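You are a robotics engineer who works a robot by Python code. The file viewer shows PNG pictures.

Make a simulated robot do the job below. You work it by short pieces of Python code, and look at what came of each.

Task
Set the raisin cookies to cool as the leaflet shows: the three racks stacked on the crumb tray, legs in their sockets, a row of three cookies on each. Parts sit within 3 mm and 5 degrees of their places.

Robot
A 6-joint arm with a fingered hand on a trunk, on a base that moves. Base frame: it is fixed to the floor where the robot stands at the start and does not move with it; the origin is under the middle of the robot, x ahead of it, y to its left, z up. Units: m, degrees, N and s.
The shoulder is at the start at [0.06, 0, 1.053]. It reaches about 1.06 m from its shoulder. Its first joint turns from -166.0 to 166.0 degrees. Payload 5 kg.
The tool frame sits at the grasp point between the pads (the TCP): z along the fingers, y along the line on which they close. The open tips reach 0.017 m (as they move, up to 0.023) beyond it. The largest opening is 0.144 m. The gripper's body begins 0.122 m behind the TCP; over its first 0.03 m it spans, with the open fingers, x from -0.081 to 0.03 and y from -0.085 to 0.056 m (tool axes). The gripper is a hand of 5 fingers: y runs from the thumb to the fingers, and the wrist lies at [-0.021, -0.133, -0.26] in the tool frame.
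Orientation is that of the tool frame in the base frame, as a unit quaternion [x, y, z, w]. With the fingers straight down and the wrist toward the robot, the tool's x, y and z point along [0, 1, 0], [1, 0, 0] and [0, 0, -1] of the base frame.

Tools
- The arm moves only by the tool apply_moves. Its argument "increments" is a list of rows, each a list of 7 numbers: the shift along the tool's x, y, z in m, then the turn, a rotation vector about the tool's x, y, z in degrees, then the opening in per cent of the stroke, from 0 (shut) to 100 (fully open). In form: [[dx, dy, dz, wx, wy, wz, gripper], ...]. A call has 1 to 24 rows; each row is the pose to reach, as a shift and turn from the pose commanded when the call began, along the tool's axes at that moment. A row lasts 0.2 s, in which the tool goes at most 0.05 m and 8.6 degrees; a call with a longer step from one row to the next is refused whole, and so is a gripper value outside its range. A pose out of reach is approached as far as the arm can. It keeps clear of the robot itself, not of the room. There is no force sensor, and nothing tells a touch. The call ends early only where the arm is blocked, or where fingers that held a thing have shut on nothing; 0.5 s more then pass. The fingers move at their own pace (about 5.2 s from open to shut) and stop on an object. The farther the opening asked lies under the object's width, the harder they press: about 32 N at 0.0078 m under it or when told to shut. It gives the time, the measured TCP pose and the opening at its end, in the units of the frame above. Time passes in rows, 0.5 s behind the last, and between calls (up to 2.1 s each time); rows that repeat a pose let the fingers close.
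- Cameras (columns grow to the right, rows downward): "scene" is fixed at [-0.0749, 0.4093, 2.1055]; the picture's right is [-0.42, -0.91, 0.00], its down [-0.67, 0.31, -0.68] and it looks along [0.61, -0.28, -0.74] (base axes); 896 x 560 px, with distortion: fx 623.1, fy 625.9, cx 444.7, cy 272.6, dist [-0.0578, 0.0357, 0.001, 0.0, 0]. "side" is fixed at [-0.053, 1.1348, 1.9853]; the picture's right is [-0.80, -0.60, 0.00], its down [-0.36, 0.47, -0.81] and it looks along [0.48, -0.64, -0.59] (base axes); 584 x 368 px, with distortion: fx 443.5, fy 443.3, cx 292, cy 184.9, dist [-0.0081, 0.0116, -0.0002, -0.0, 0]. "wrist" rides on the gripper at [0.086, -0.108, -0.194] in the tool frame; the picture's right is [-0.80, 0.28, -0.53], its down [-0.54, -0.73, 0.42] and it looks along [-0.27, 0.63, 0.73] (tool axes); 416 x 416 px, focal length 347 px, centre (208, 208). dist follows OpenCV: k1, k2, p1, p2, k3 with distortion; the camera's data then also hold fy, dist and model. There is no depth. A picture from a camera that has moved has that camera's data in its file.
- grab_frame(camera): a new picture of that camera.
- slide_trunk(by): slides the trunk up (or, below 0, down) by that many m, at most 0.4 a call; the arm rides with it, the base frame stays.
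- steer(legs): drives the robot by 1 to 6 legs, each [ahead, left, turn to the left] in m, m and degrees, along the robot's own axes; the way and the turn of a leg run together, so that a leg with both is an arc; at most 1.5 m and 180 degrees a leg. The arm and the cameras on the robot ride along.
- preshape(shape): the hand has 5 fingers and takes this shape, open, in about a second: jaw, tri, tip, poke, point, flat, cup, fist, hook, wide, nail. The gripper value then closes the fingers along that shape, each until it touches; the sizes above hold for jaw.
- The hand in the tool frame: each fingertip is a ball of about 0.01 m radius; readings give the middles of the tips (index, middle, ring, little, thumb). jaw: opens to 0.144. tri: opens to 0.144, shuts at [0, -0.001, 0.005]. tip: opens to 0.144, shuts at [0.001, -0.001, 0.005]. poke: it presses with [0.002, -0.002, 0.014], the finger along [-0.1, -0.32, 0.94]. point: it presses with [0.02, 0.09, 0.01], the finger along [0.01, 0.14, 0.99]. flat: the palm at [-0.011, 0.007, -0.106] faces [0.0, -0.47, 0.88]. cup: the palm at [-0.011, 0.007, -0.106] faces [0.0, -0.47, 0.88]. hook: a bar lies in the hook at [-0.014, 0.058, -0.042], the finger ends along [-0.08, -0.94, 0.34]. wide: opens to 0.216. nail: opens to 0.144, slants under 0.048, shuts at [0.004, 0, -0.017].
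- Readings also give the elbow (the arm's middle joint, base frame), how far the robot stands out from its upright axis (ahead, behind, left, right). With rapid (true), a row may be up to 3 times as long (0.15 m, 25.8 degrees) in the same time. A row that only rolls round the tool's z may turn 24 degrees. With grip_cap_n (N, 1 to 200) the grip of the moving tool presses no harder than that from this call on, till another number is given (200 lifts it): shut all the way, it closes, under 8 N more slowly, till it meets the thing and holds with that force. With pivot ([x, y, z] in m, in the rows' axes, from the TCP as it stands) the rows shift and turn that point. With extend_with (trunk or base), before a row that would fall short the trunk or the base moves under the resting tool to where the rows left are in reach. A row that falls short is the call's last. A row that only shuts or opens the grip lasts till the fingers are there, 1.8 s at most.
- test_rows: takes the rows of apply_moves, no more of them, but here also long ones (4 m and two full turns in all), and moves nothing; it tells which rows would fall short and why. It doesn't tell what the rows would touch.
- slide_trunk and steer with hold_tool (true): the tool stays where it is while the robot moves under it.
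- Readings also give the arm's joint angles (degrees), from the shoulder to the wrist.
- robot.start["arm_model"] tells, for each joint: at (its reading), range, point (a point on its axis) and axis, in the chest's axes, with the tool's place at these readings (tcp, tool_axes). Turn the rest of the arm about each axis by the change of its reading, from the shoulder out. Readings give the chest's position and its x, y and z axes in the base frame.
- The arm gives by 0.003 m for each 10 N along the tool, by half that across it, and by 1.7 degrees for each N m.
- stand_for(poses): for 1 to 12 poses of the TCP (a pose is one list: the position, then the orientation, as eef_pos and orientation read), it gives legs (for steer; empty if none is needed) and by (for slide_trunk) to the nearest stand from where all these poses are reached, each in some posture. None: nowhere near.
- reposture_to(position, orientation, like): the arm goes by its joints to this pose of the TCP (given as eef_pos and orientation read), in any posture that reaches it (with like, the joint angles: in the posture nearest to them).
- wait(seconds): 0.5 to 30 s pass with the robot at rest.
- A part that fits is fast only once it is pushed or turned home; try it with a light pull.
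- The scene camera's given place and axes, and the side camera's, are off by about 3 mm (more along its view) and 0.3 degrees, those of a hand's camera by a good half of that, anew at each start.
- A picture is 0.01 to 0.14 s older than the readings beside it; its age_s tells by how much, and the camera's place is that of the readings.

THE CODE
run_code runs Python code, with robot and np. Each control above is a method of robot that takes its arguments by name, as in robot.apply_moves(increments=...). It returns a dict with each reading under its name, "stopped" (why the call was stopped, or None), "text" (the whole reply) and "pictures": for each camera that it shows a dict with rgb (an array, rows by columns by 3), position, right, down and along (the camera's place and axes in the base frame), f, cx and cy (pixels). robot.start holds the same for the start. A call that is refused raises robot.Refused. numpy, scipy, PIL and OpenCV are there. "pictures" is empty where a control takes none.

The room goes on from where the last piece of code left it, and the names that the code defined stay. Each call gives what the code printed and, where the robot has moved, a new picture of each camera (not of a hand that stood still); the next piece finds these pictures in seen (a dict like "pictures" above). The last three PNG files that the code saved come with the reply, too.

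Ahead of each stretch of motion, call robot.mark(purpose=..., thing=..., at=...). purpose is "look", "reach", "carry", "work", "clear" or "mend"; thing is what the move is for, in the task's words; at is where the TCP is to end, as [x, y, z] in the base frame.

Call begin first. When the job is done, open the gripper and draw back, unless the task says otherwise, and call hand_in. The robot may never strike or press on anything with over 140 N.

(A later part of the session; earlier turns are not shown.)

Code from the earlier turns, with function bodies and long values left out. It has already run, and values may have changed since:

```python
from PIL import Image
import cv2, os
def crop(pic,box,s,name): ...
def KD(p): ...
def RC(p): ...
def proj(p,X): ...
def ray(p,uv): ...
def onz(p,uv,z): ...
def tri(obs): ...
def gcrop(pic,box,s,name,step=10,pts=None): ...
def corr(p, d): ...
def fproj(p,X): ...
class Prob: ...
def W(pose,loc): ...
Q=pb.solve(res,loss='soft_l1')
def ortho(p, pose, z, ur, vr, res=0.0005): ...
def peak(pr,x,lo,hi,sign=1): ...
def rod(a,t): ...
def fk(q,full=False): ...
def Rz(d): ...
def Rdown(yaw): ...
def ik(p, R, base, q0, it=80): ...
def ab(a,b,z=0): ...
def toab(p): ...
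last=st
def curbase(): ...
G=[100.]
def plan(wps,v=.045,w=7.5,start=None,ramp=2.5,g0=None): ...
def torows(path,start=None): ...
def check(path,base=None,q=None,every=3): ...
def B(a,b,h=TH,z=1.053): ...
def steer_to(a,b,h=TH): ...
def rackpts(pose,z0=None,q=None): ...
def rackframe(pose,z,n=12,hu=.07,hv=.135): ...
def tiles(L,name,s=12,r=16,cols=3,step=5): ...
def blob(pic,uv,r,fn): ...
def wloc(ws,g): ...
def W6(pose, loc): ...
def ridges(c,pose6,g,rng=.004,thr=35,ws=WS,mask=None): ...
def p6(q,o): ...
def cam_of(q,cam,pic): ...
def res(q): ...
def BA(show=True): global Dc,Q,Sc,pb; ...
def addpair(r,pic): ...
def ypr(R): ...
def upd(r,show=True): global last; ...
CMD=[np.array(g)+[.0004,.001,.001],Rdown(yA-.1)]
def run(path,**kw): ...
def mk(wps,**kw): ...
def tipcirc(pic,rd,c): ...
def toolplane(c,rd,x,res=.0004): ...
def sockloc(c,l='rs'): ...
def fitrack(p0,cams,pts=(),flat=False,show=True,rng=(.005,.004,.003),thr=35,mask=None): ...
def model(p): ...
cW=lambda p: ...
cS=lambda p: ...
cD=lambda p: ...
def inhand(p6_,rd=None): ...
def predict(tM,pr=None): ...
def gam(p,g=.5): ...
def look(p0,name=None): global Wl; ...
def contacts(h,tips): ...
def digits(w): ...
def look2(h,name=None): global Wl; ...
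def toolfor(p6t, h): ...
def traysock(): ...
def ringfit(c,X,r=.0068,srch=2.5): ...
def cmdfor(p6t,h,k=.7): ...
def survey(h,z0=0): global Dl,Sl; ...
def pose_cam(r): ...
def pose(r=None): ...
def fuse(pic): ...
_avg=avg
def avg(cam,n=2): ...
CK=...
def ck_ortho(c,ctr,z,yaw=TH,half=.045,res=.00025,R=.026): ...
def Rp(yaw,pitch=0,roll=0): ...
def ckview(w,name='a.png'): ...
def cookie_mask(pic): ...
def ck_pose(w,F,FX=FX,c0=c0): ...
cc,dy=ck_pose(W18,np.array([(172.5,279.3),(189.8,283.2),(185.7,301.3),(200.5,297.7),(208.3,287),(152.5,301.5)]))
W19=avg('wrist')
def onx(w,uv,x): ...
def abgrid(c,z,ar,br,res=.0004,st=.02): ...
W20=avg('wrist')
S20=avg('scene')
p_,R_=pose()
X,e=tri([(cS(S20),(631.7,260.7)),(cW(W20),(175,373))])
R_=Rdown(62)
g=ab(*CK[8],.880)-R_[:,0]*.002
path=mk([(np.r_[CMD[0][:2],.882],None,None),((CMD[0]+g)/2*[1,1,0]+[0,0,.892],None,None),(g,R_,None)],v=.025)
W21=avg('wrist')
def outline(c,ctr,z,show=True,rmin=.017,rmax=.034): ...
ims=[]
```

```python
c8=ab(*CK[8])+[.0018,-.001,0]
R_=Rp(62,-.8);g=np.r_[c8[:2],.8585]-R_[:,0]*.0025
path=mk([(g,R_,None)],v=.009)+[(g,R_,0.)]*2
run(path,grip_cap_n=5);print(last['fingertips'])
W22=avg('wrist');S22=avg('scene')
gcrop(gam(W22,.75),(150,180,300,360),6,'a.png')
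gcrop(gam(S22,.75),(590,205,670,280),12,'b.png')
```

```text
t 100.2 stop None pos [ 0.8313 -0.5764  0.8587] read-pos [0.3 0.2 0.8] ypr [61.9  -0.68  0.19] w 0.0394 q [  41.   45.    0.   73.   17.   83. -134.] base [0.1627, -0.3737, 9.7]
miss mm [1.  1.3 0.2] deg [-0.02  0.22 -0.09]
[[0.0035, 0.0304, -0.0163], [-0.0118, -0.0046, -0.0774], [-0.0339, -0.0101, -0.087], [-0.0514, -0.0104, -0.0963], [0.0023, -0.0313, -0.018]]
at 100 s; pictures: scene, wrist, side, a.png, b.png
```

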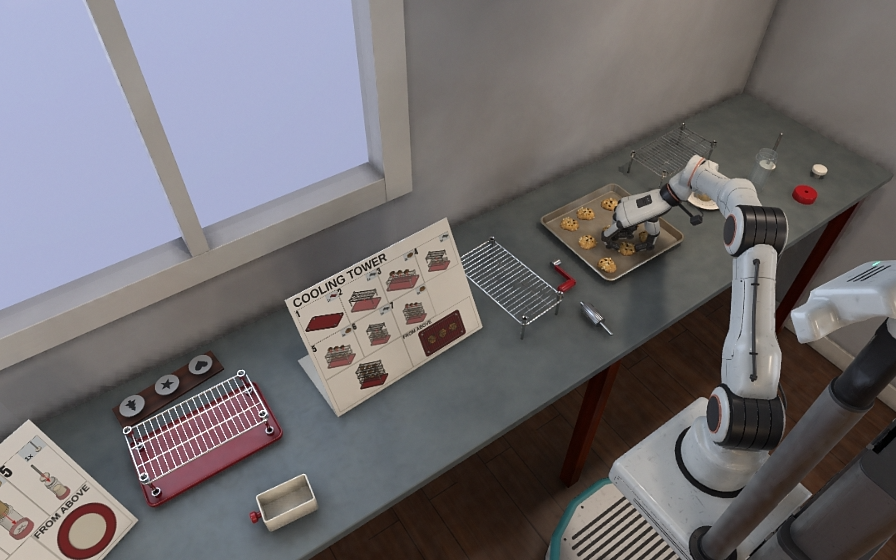

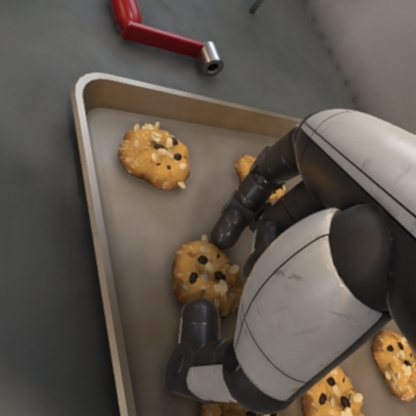

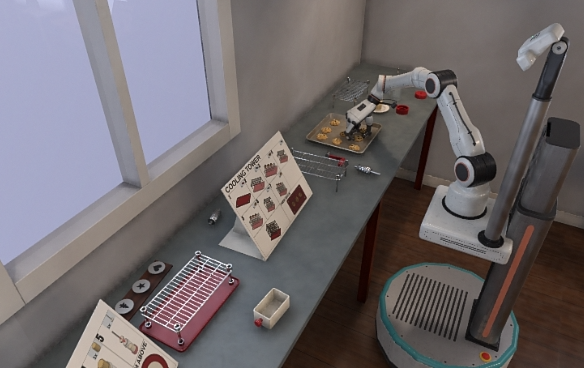

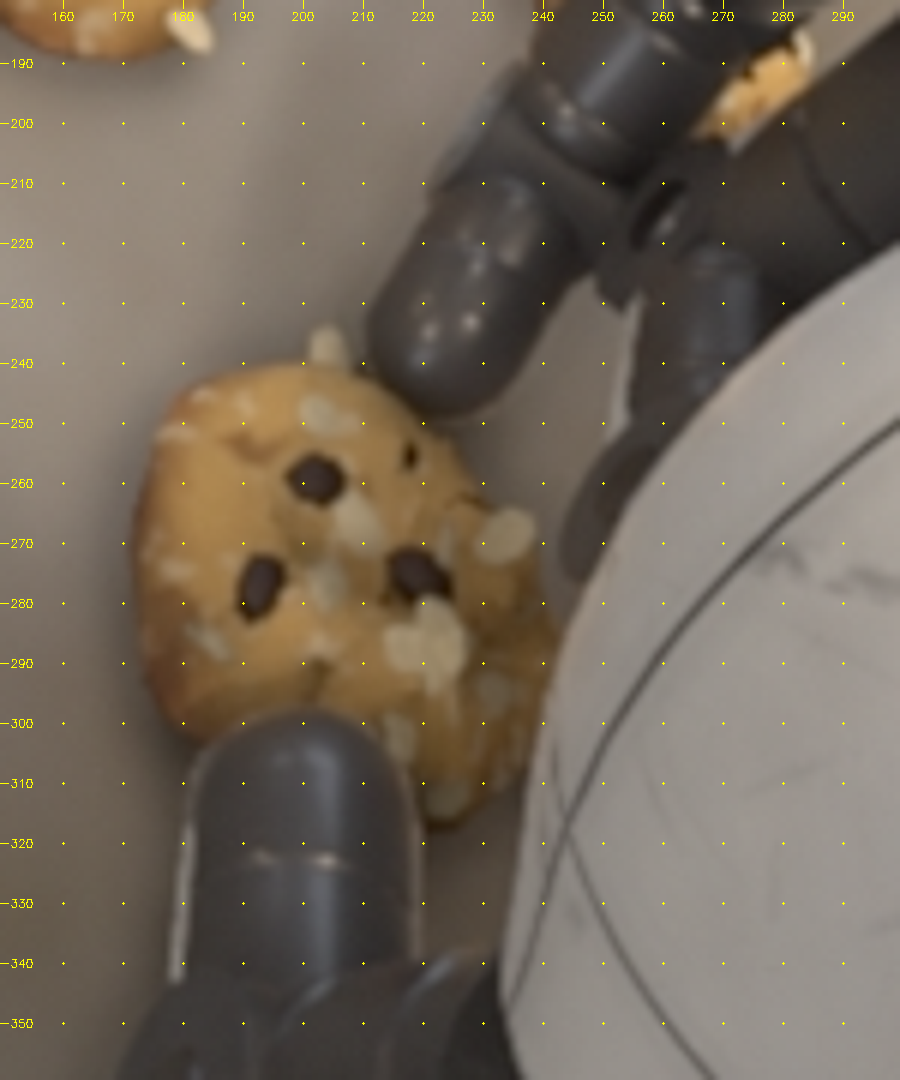

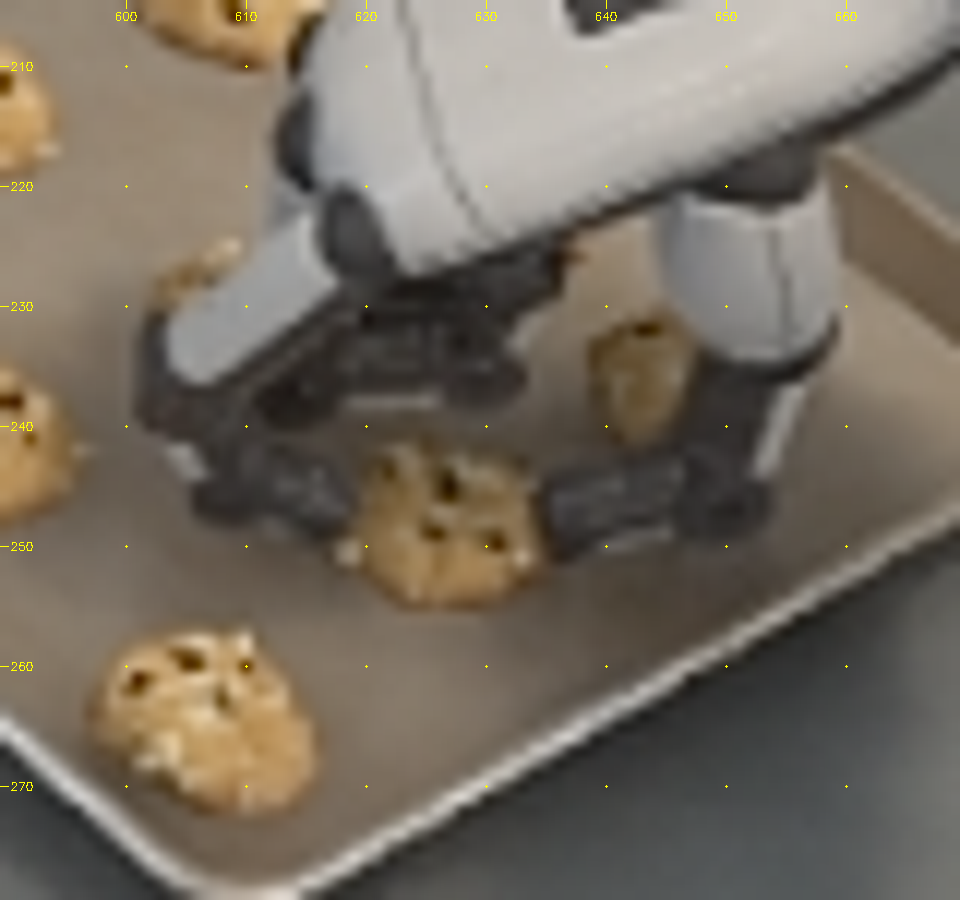

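```python
robot.mark(purpose='carry',thing='raisin cookie',at=W(Q['R1'],[0,.078,.932])[0].tolist())
run(mk([(CMD[0]+[0,0,.016],None,None)],v=.007));print(last['fingertips'])
W23=avg('wrist');S23=avg('scene')
Image.fromarray(np.hstack([gcrop(gam(w,.75),(160,200,270,340),6,None) for w in (W22,W23)])).save('a.png')
gcrop(gam(S23,.75),(590,205,670,280),12,'b.png')
```

```text
t 101.7 stop stopped in row 5: the held thing left the tool; the commanded pose is now the measured one pos [ 0.8306 -0.5776  0.8734] read-pos [0.5 0.1 0.6] ypr [61.89 -0.65  0.21] w 0.0266 q [  41.   44.    0.   73.   16.   85. -134.] base [0.1627, -0.3737, 9.7]
t: 101.7
eef_pos: [0.8311, -0.5775, 0.874]
orientation: [0.243, 0.97, 0.006, 0.0]
grip_width: 0.0266
shape: nail
fingertips: [[0.0034, 0.0233, -0.0161], [-0.0117, -0.0055, -0.0676], [-0.0352, -0.0098, -0.0779], [-0.0513, -0.0114, -0.088], [0.0027, -0.0242, -0.0178]]
joint angles: [40.9, 43.6, 0.0, 72.8, 15.6, 84.6, -133.6]
elbow: [0.4569, -0.5087, 1.2805]
joints allow a turn about the tool's z of: [70.0, -30.0]
trunk travel left (down, up): [-0.462, 0.128]
robot x, y, heading: [0.1627, -0.3737, 9.7]
stands out: [0.713, 0.319, 0.319, 0.496]
chest position: [0.1657, -0.3761, 1.0516]
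chest axes: [[0.986, 0.1667, -0.0012], [-0.1667, 0.986, 0.0008], [0.0013, -0.0006, 1.0]]
stopped in row 5: the held thing left the tool; the commanded pose is now the measured one
miss mm [ 0.3  0.1 -1.1] deg [-0.03  0.25 -0.11]
[[0.0034, 0.0233, -0.0161], [-0.0117, -0.0055, -0.0676], [-0.0352, -0.0098, -0.0779], [-0.0513, -0.0114, -0.088], [0.0027, -0.0242, -0.0178]]
at 103 s; pictures: scene, wrist, side, a.png, b.png
```

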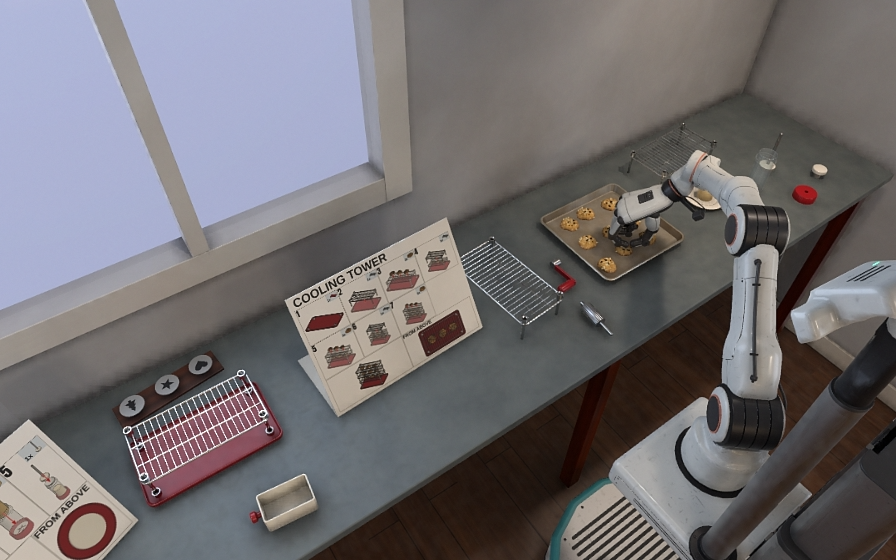

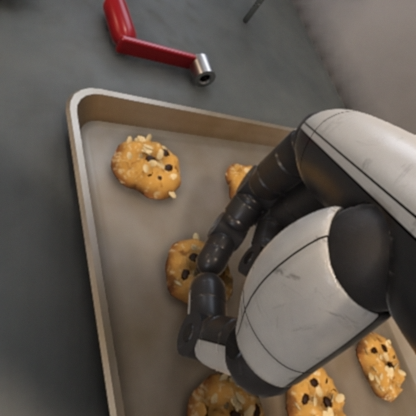

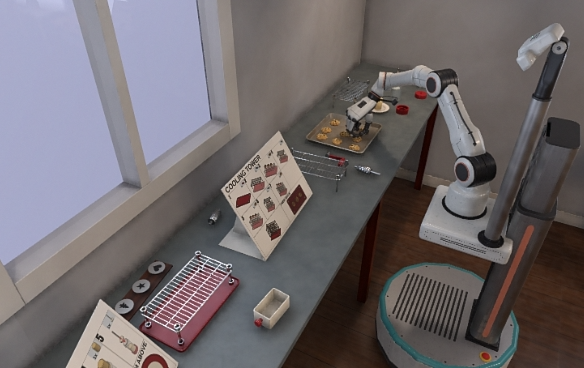

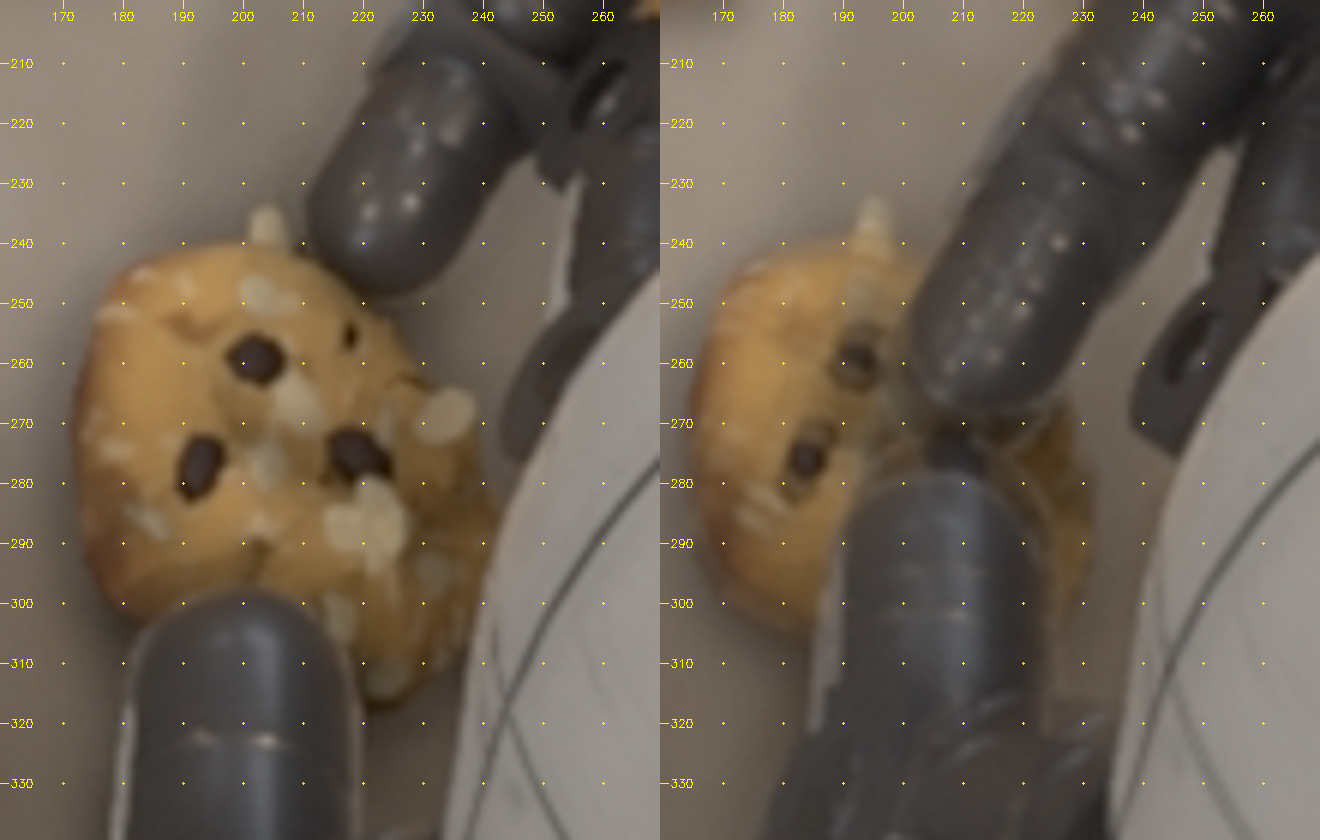

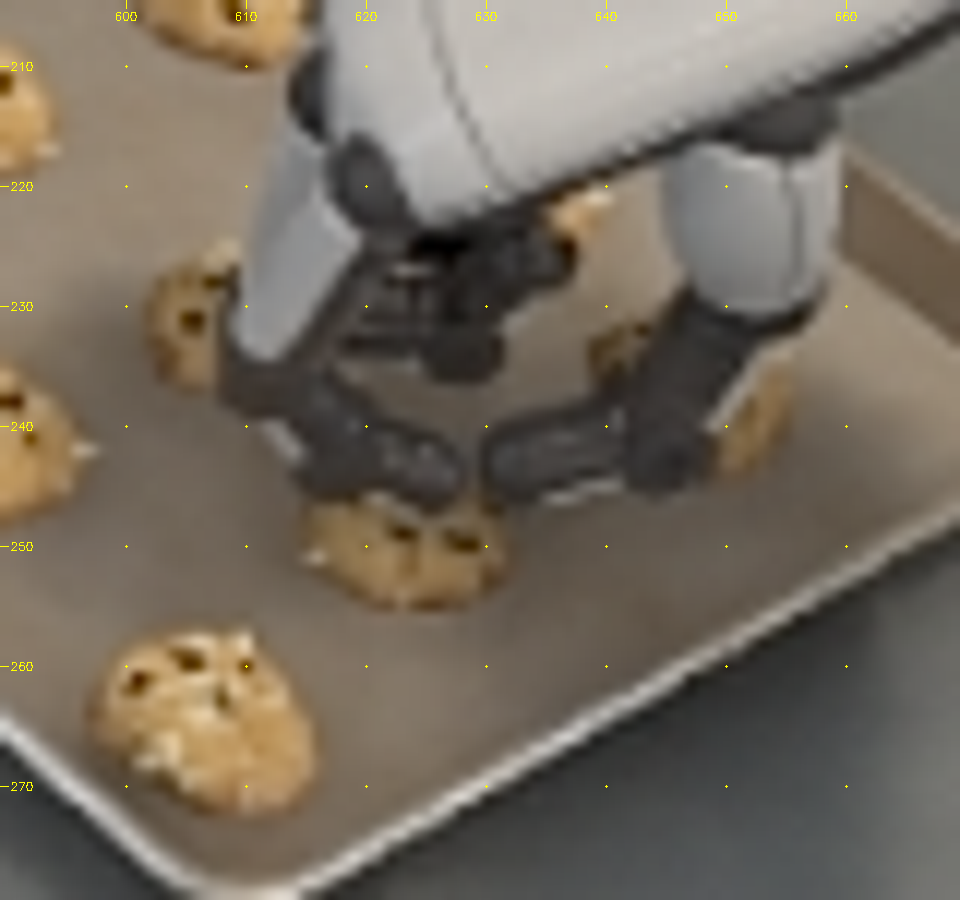

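```python
robot.mark(purpose='mend',thing='raisin cookie',at=[.827,-.571,.856])
run(mk([(CMD[0]+[-.001,.006,0],Rdown(62),34)],g0=34)+[]);print(last['fingertips'])
def avg(cam,n=1):
    p=_avg(cam,1)
    if cam=='wrist': p['rd']=last;fuse(p)
    return p
robot.grab_frame(camera='wrist')
W24=avg('wrist')
def toolortho(w,z,name='a.png',ctr=None,half=.05,res=.00015):
    p,R=pose(w['rd']);yaw=ypr(R)[0];c=p+R[:,0]*.003 if ctr is None else ctr
    im=ck_ortho(dict(cW(w),rgb=gam(w,.8)),c,z,yaw,half,res,.025);n=int(round(half/res))
    for i in range(-8,9):
        for j in range(-8,9): cv2.circle(im,(n+int(round(i*.005/res)),n+int(round(j*.005/res))),1,(0,255,255),-1)
    if name: Image.fromarray(im).save(name)
    return im
Image.fromarray(np.hstack([toolortho(w,.868,None) for w in (W22,W24)])).save('a.png')
```

```text
t 103.5 stop None pos [ 0.8298 -0.5714  0.8748] read-pos [ 0.2  1.  -0.1] ypr [61.86 -0.13  0.19] w 0.0381 q [  40.   43.    0.   74.   16.   84. -133.] base [0.1627, -0.3737, 9.7]
miss mm [0.2 0.2 1.4] deg [ 0.2   0.11 -0.14]
[[0.0012, 0.0309, -0.0154], [-0.0117, -0.0055, -0.0676], [-0.035, -0.0103, -0.0783], [-0.0513, -0.0114, -0.088], [0.0026, -0.0329, -0.0173]]
at 104 s; pictures: scene, wrist, side, a.png
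```

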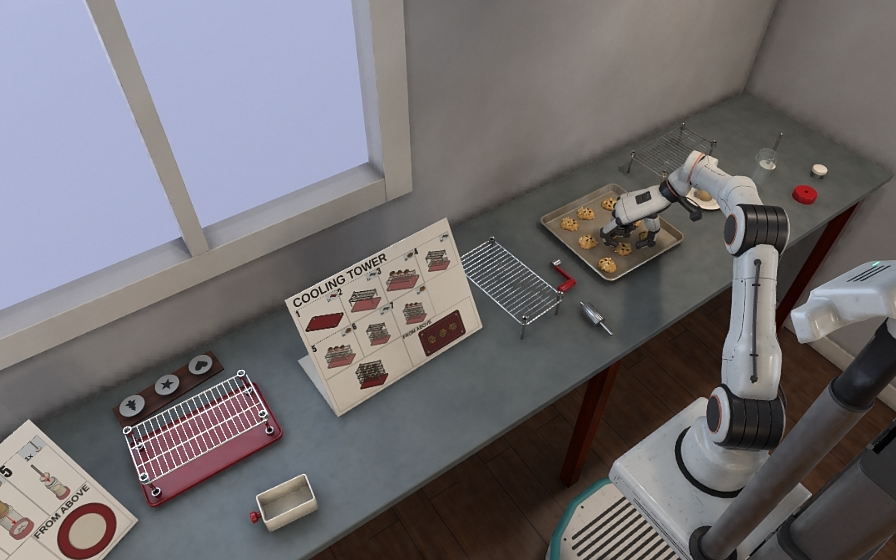

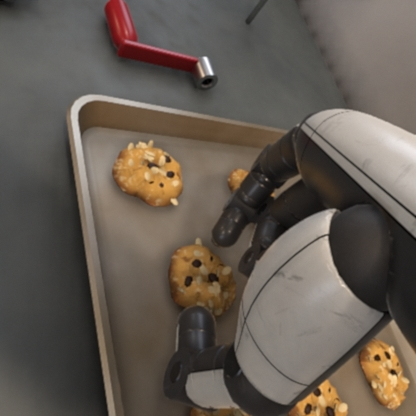

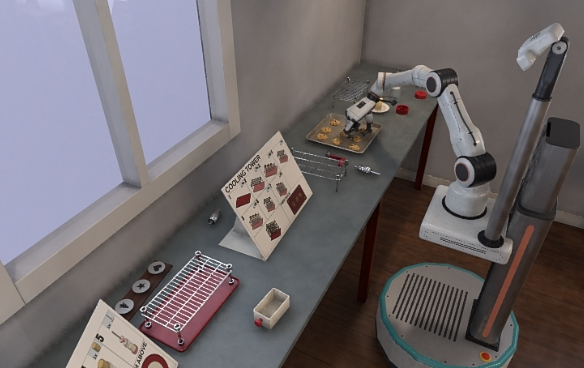

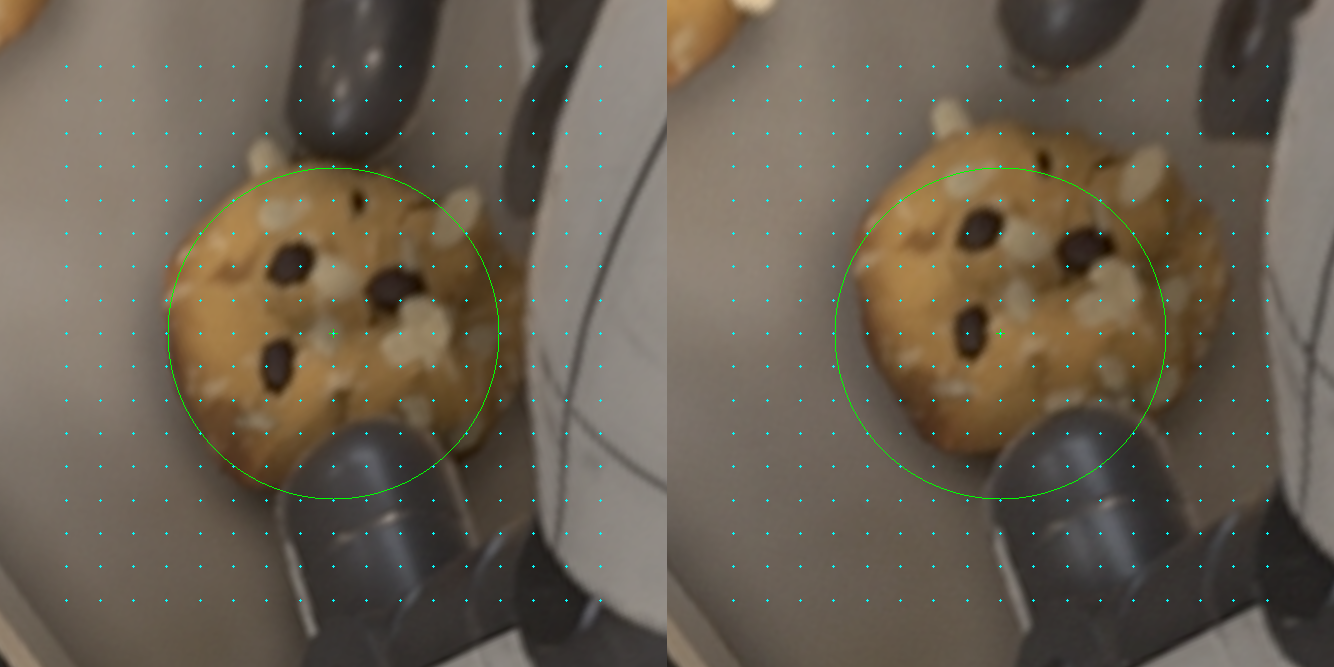

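```python
p_,R_=pose();c8=p_+R_[:,0]*(.003-.0055)+R_[:,1]*.006
R_=Rp(62,-1.2);g=np.r_[c8[:2],.8555]-R_[:,0]*.0028-[.0005,.0005,0]
run(mk([(g+[0,0,.012],R_,None),(g,R_,None)],v=.008));print(last['fingertips'])
p_,R_=pose();print((p_+np.array(last['fingertips'])[[0,4]]@R_.T))
W25=avg('wrist');toolortho(W25,.868);
```

```text
t 105.1 stop None pos [ 0.8377 -0.5681  0.8592] read-pos [ 0.1 -0.2 -0.3] ypr [61.9  -1.3  -0.01] w 0.0488 q [  40.   45.    0.   73.   18.   82. -134.] base [0.1627, -0.3737, 9.7]
miss mm [0.8 1.  3.7] deg [ 0.08 -0.06 -0.1 ]
[[0.0021, 0.0337, -0.0154], [-0.0117, -0.0055, -0.0676], [-0.035, -0.0103, -0.0783], [-0.0513, -0.0114, -0.088], [0.0015, -0.0358, -0.0172]]
[[ 0.8515 -0.5377  0.8753]
 [ 0.8193 -0.5993  0.8755]]
at 105 s; pictures: scene, wrist, side, a.png
```

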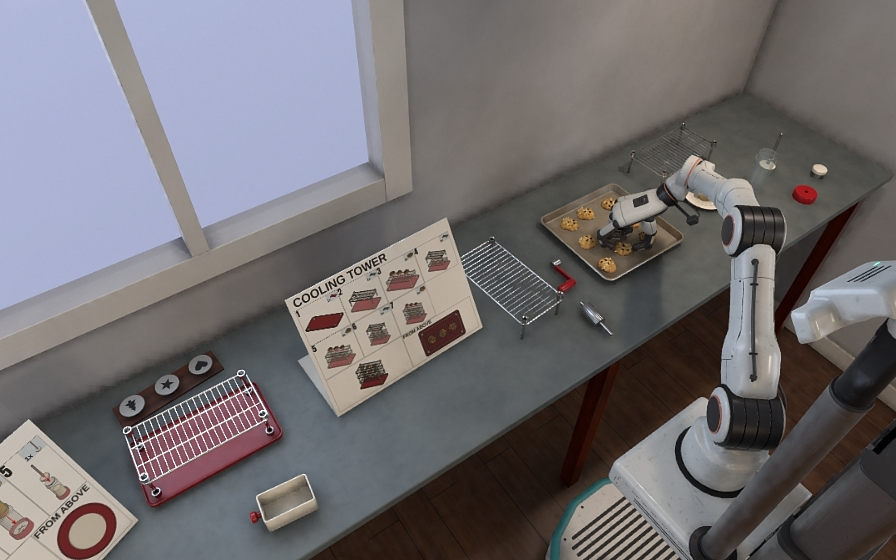

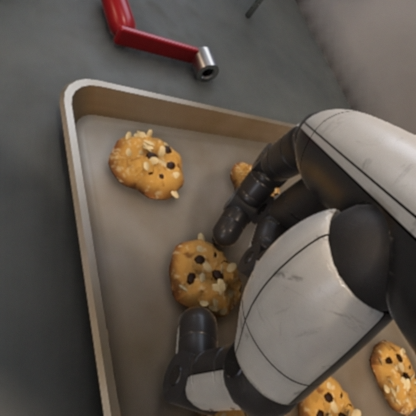

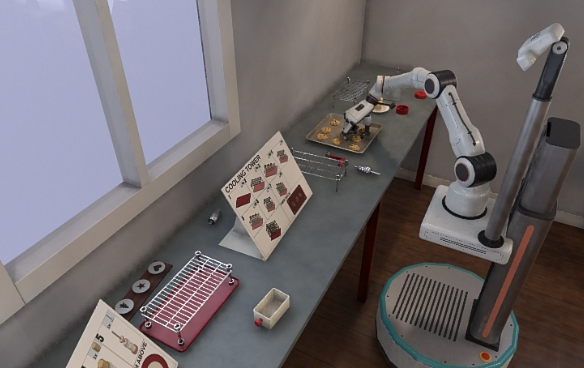

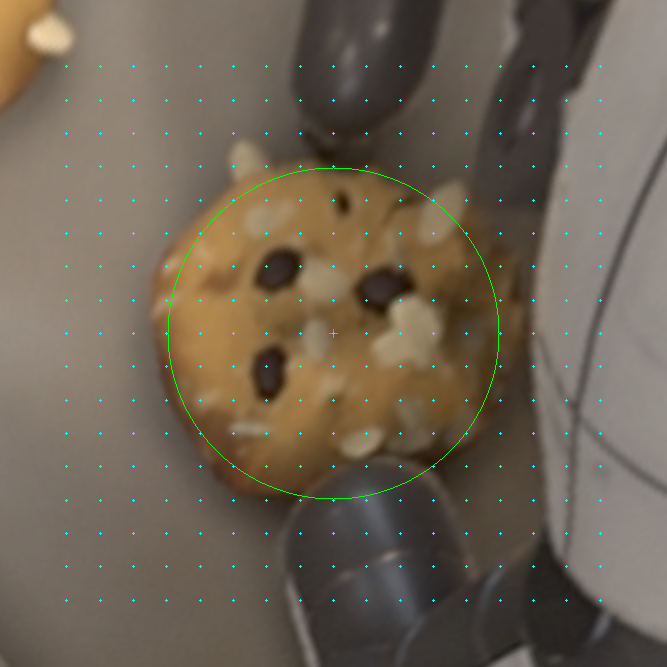

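```python
run([(*CMD,0.)]*3,grip_cap_n=5);print(last['fingertips'])
p_,R_=pose();print((p_+np.array(last['fingertips'])[[0,4]]@R_.T))
W26=avg('wrist');S26=avg('scene')
Image.fromarray(np.hstack([toolortho(w,.868,None) for w in (W25,W26)])).save('a.png')
gcrop(gam(S26,.75),(590,205,670,280),12,'b.png');
```

```text
t 106.8 stop None pos [ 0.8382 -0.5675  0.8575] read-pos [ 0.1 -0.3  0.1] ypr [61.84 -1.33 -0.07] w 0.0398 q [  40.   45.    0.   73.   18.   82. -134.] base [0.1627, -0.3737, 9.7]
miss mm [1.4 1.6 2. ] deg [ 0.08 -0.13 -0.16]
[[0.0022, 0.03, -0.0158], [-0.0118, -0.0067, -0.0787], [-0.0356, -0.0084, -0.0885], [-0.052, -0.0095, -0.098], [0.0022, -0.0312, -0.0183]]
[[ 0.8502 -0.5403  0.874 ]
 [ 0.8213 -0.5943  0.8751]]
at 107 s; pictures: scene, wrist, side, a.png, b.png
```

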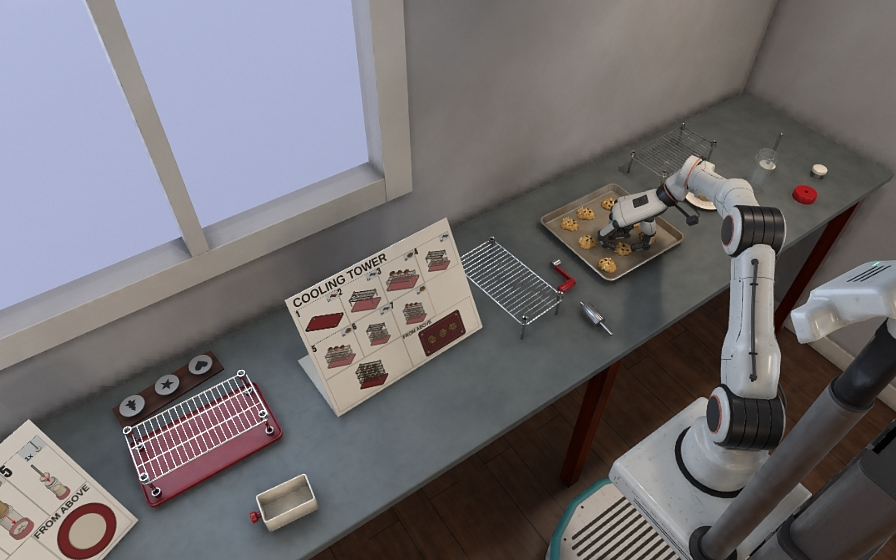

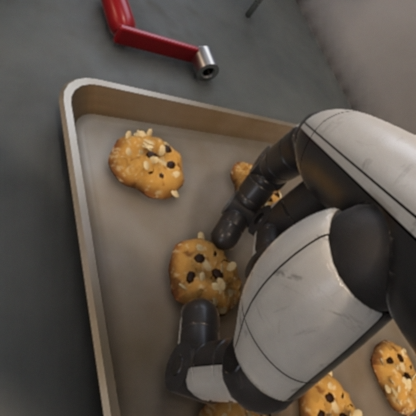

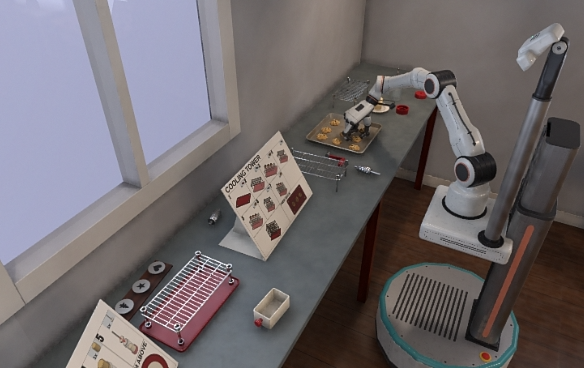

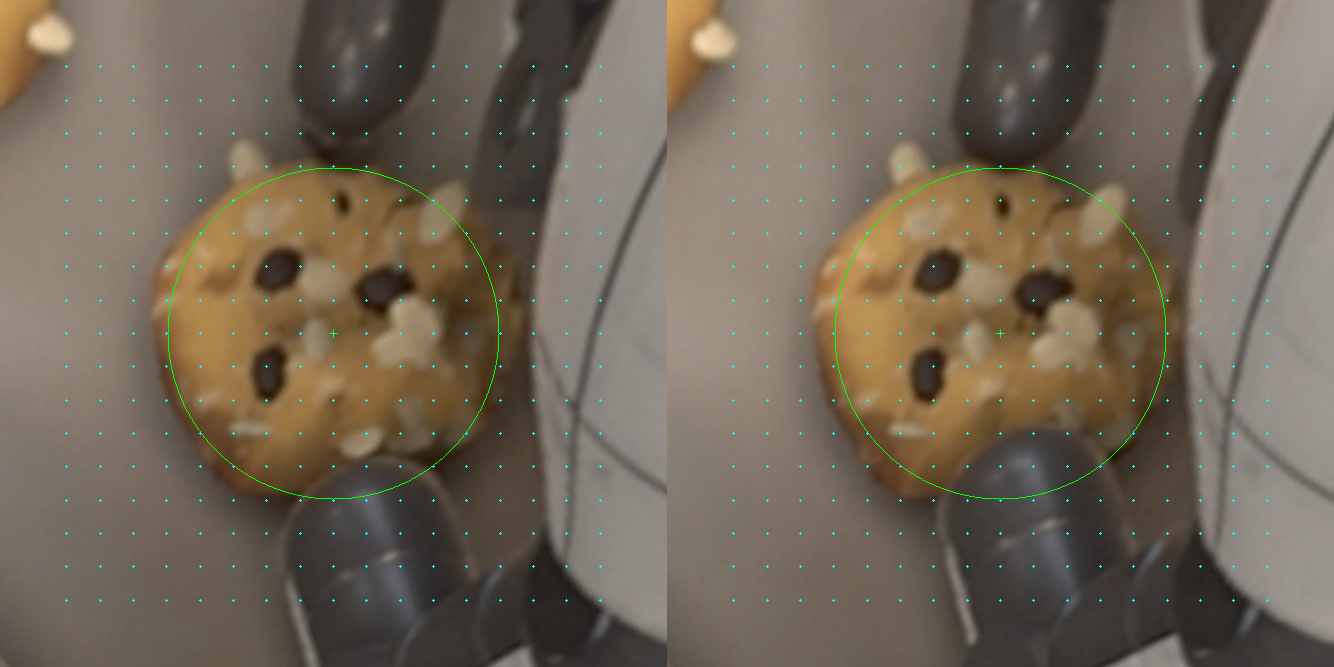

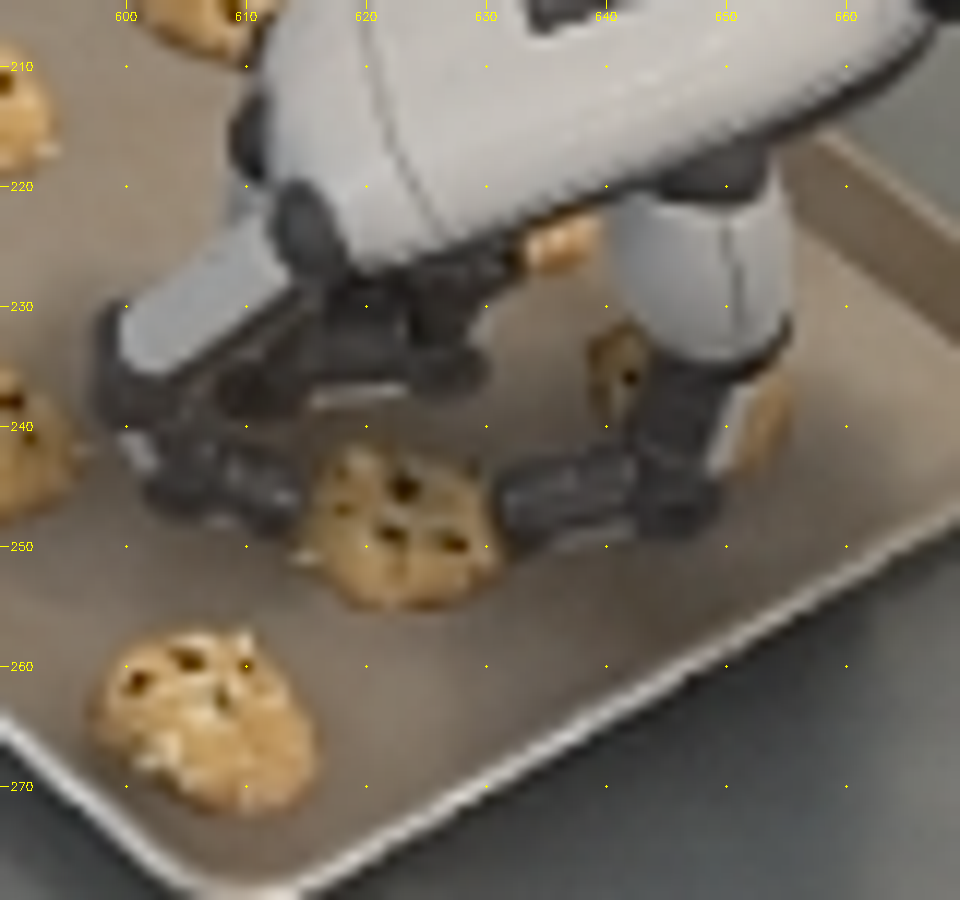

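```python
robot.mark(purpose='carry',thing='raisin cookie',at=W(Q['R1'],[0,.078,.932])[0].tolist())
G[0]=18.
run(mk([(CMD[0]+[0,0,.012],None,None)],v=.006));print(last['fingertips'])
W27=avg('wrist');S27=avg('scene')
Image.fromarray(np.hstack([gcrop(gam(w,.75),(160,200,270,340),6,None) for w in (W26,W27)])).save('a.png')
gcrop(gam(S27,.75),(590,205,670,280),12,'b.png');
```

```text
t 108.1 stop None pos [ 0.8367 -0.5694  0.8685] read-pos [ 0.4  0.5 -0.3] ypr [61.84 -1.15  0.03] w 0.0388 q [  40.   44.    0.   73.   17.   84. -133.] base [0.1627, -0.3737, 9.7]
miss mm [-0.1 -0.3  1. ] deg [-0.03  0.05 -0.16]
[[0.0022, 0.03, -0.0158], [-0.012, -0.0054, -0.081], [-0.0358, -0.0082, -0.0899], [-0.0521, -0.0085, -0.0985], [0.0022, -0.0312, -0.0183]]
at 108 s; pictures: scene, wrist, side, a.png, b.png
```

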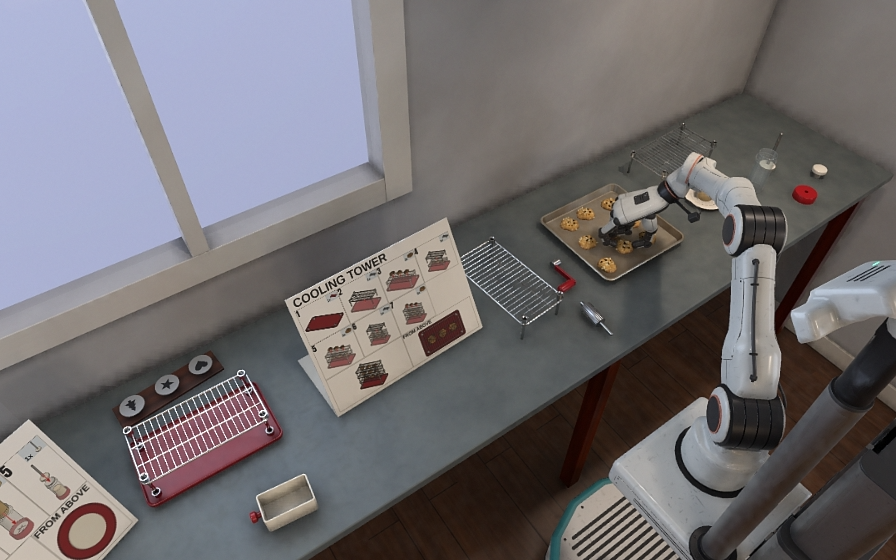

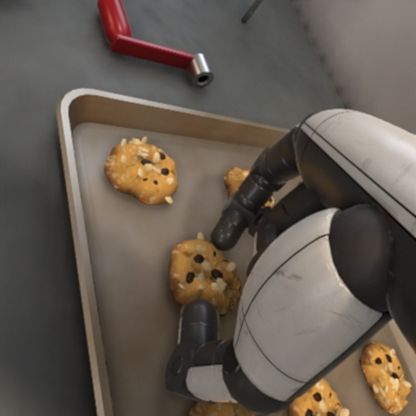

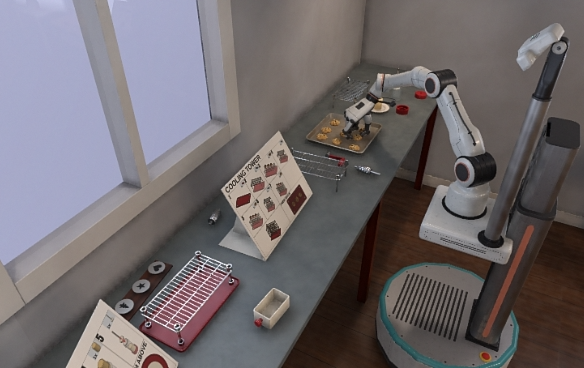

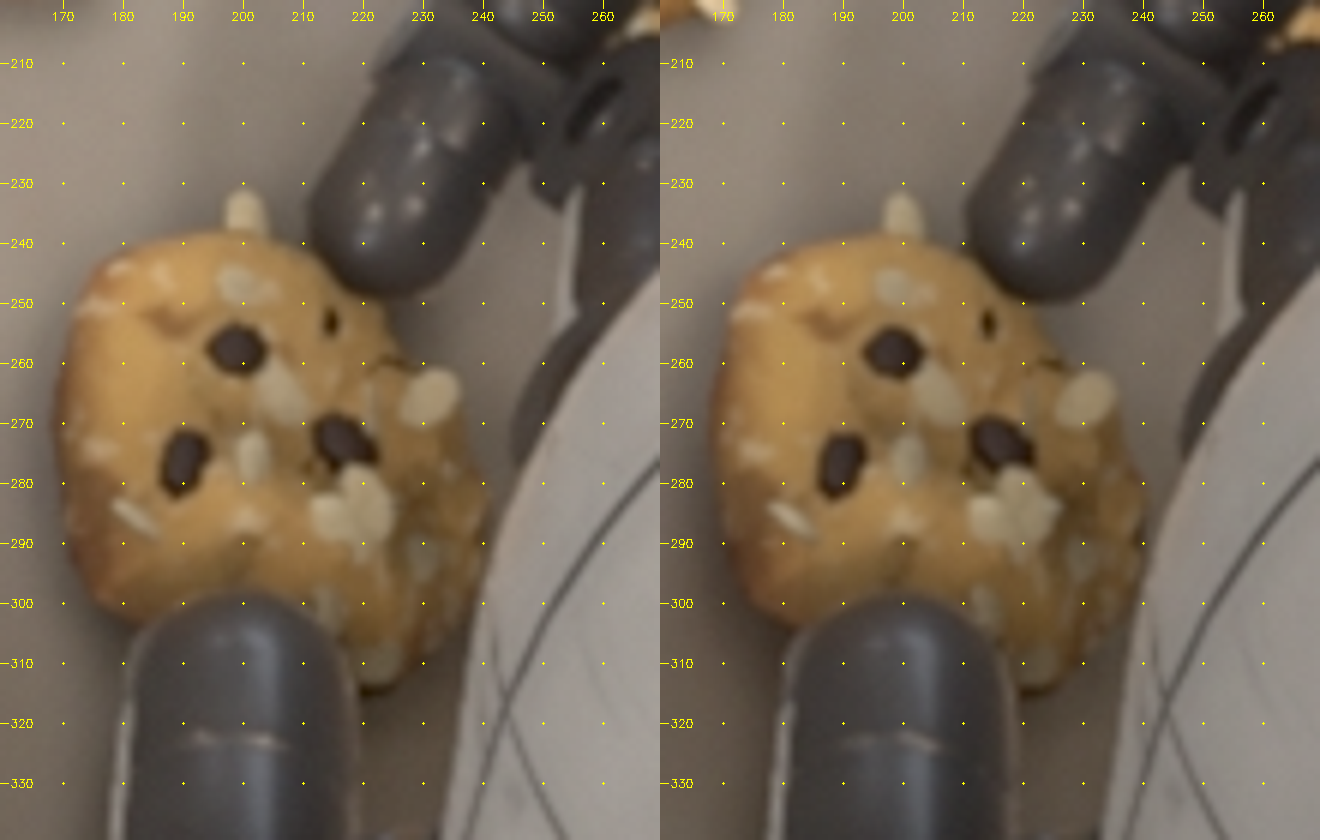

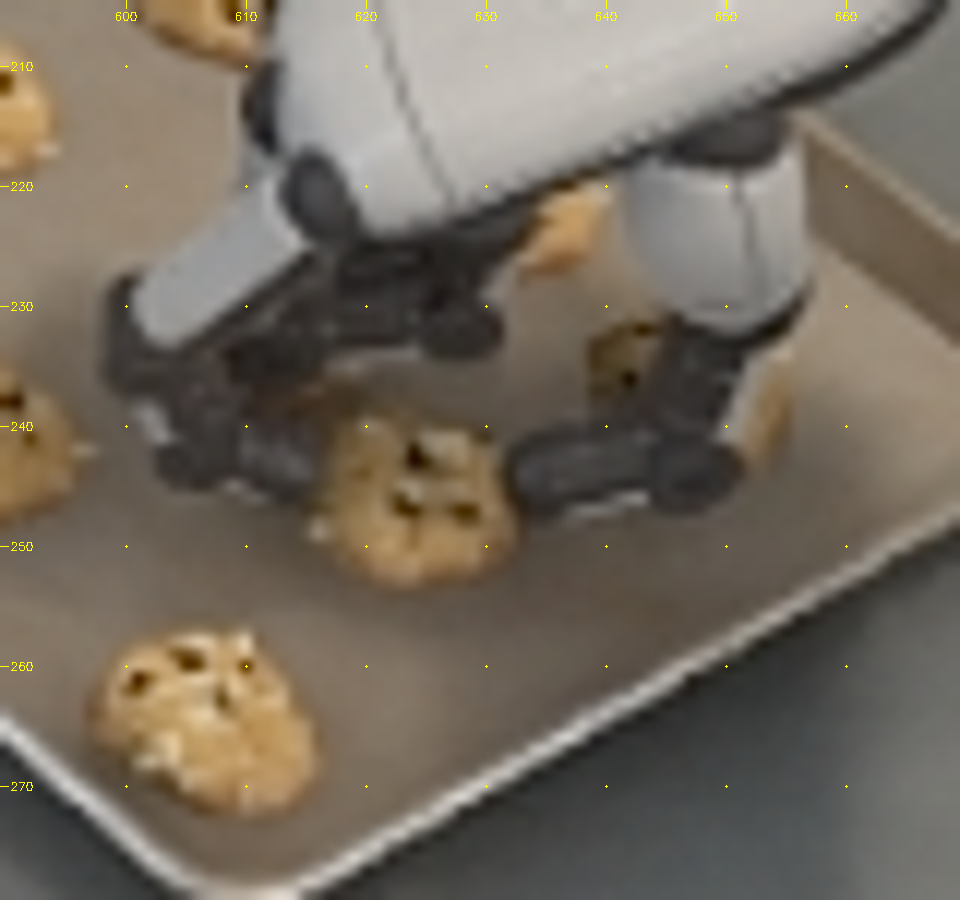

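```python
upd(robot.wait(seconds=3.));print(last['fingertips'])
W28=avg('wrist')
def ckshift(w0,w1,box=(182,250,226,292)):
    a=w0['flt'][box[1]:box[3],box[0]:box[2]].mean(2).astype(np.float32);b=w1['flt'].mean(2).astype(np.float32)
    M=np.float32([[1,0,box[0]],[0,1,box[1]]])
    try:
        cc,M=cv2.findTransformECC(a,b,M,cv2.MOTION_EUCLIDEAN,(3,100,1e-6),None,1)
        ctr=np.array([(box[2]-box[0])/2,(box[3]-box[1])/2,1]);d=M@ctr-ctr[:2]-box[:2];print('shift px',d.round(2),'rot',np.degrees(M[1,0]).round(1),'cc',round(cc,3));return d
    except Exception as e: print('no match');return np.array([99,99])
ckshift(W26,W27);ckshift(W27,W28)
Image.fromarray(np.hstack([gcrop(gam(w,.75),(160,200,270,340),6,None) for w in (W27,W28)])).save('a.png')
```

```text
t 111.1 stop None pos [ 0.8368 -0.5694  0.8682] read-pos [ 0.3  0.5 -0.3] ypr [61.84 -1.15  0.04] w 0.0388 q [  40.   44.    0.   73.   17.   84. -133.] base [0.1627, -0.3737, 9.7]
[[0.0022, 0.03, -0.0158], [-0.012, -0.0054, -0.081], [-0.0358, -0.0082, -0.0899], [-0.0521, -0.0085, -0.0985], [0.0022, -0.0312, -0.0183]]
shift px [-0.51  0.39] rot -0.4 cc 0.984
shift px [-0.01 -0.  ] rot 0.0 cc 0.999
at 111 s; pictures: scene, wrist, side, a.png
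```

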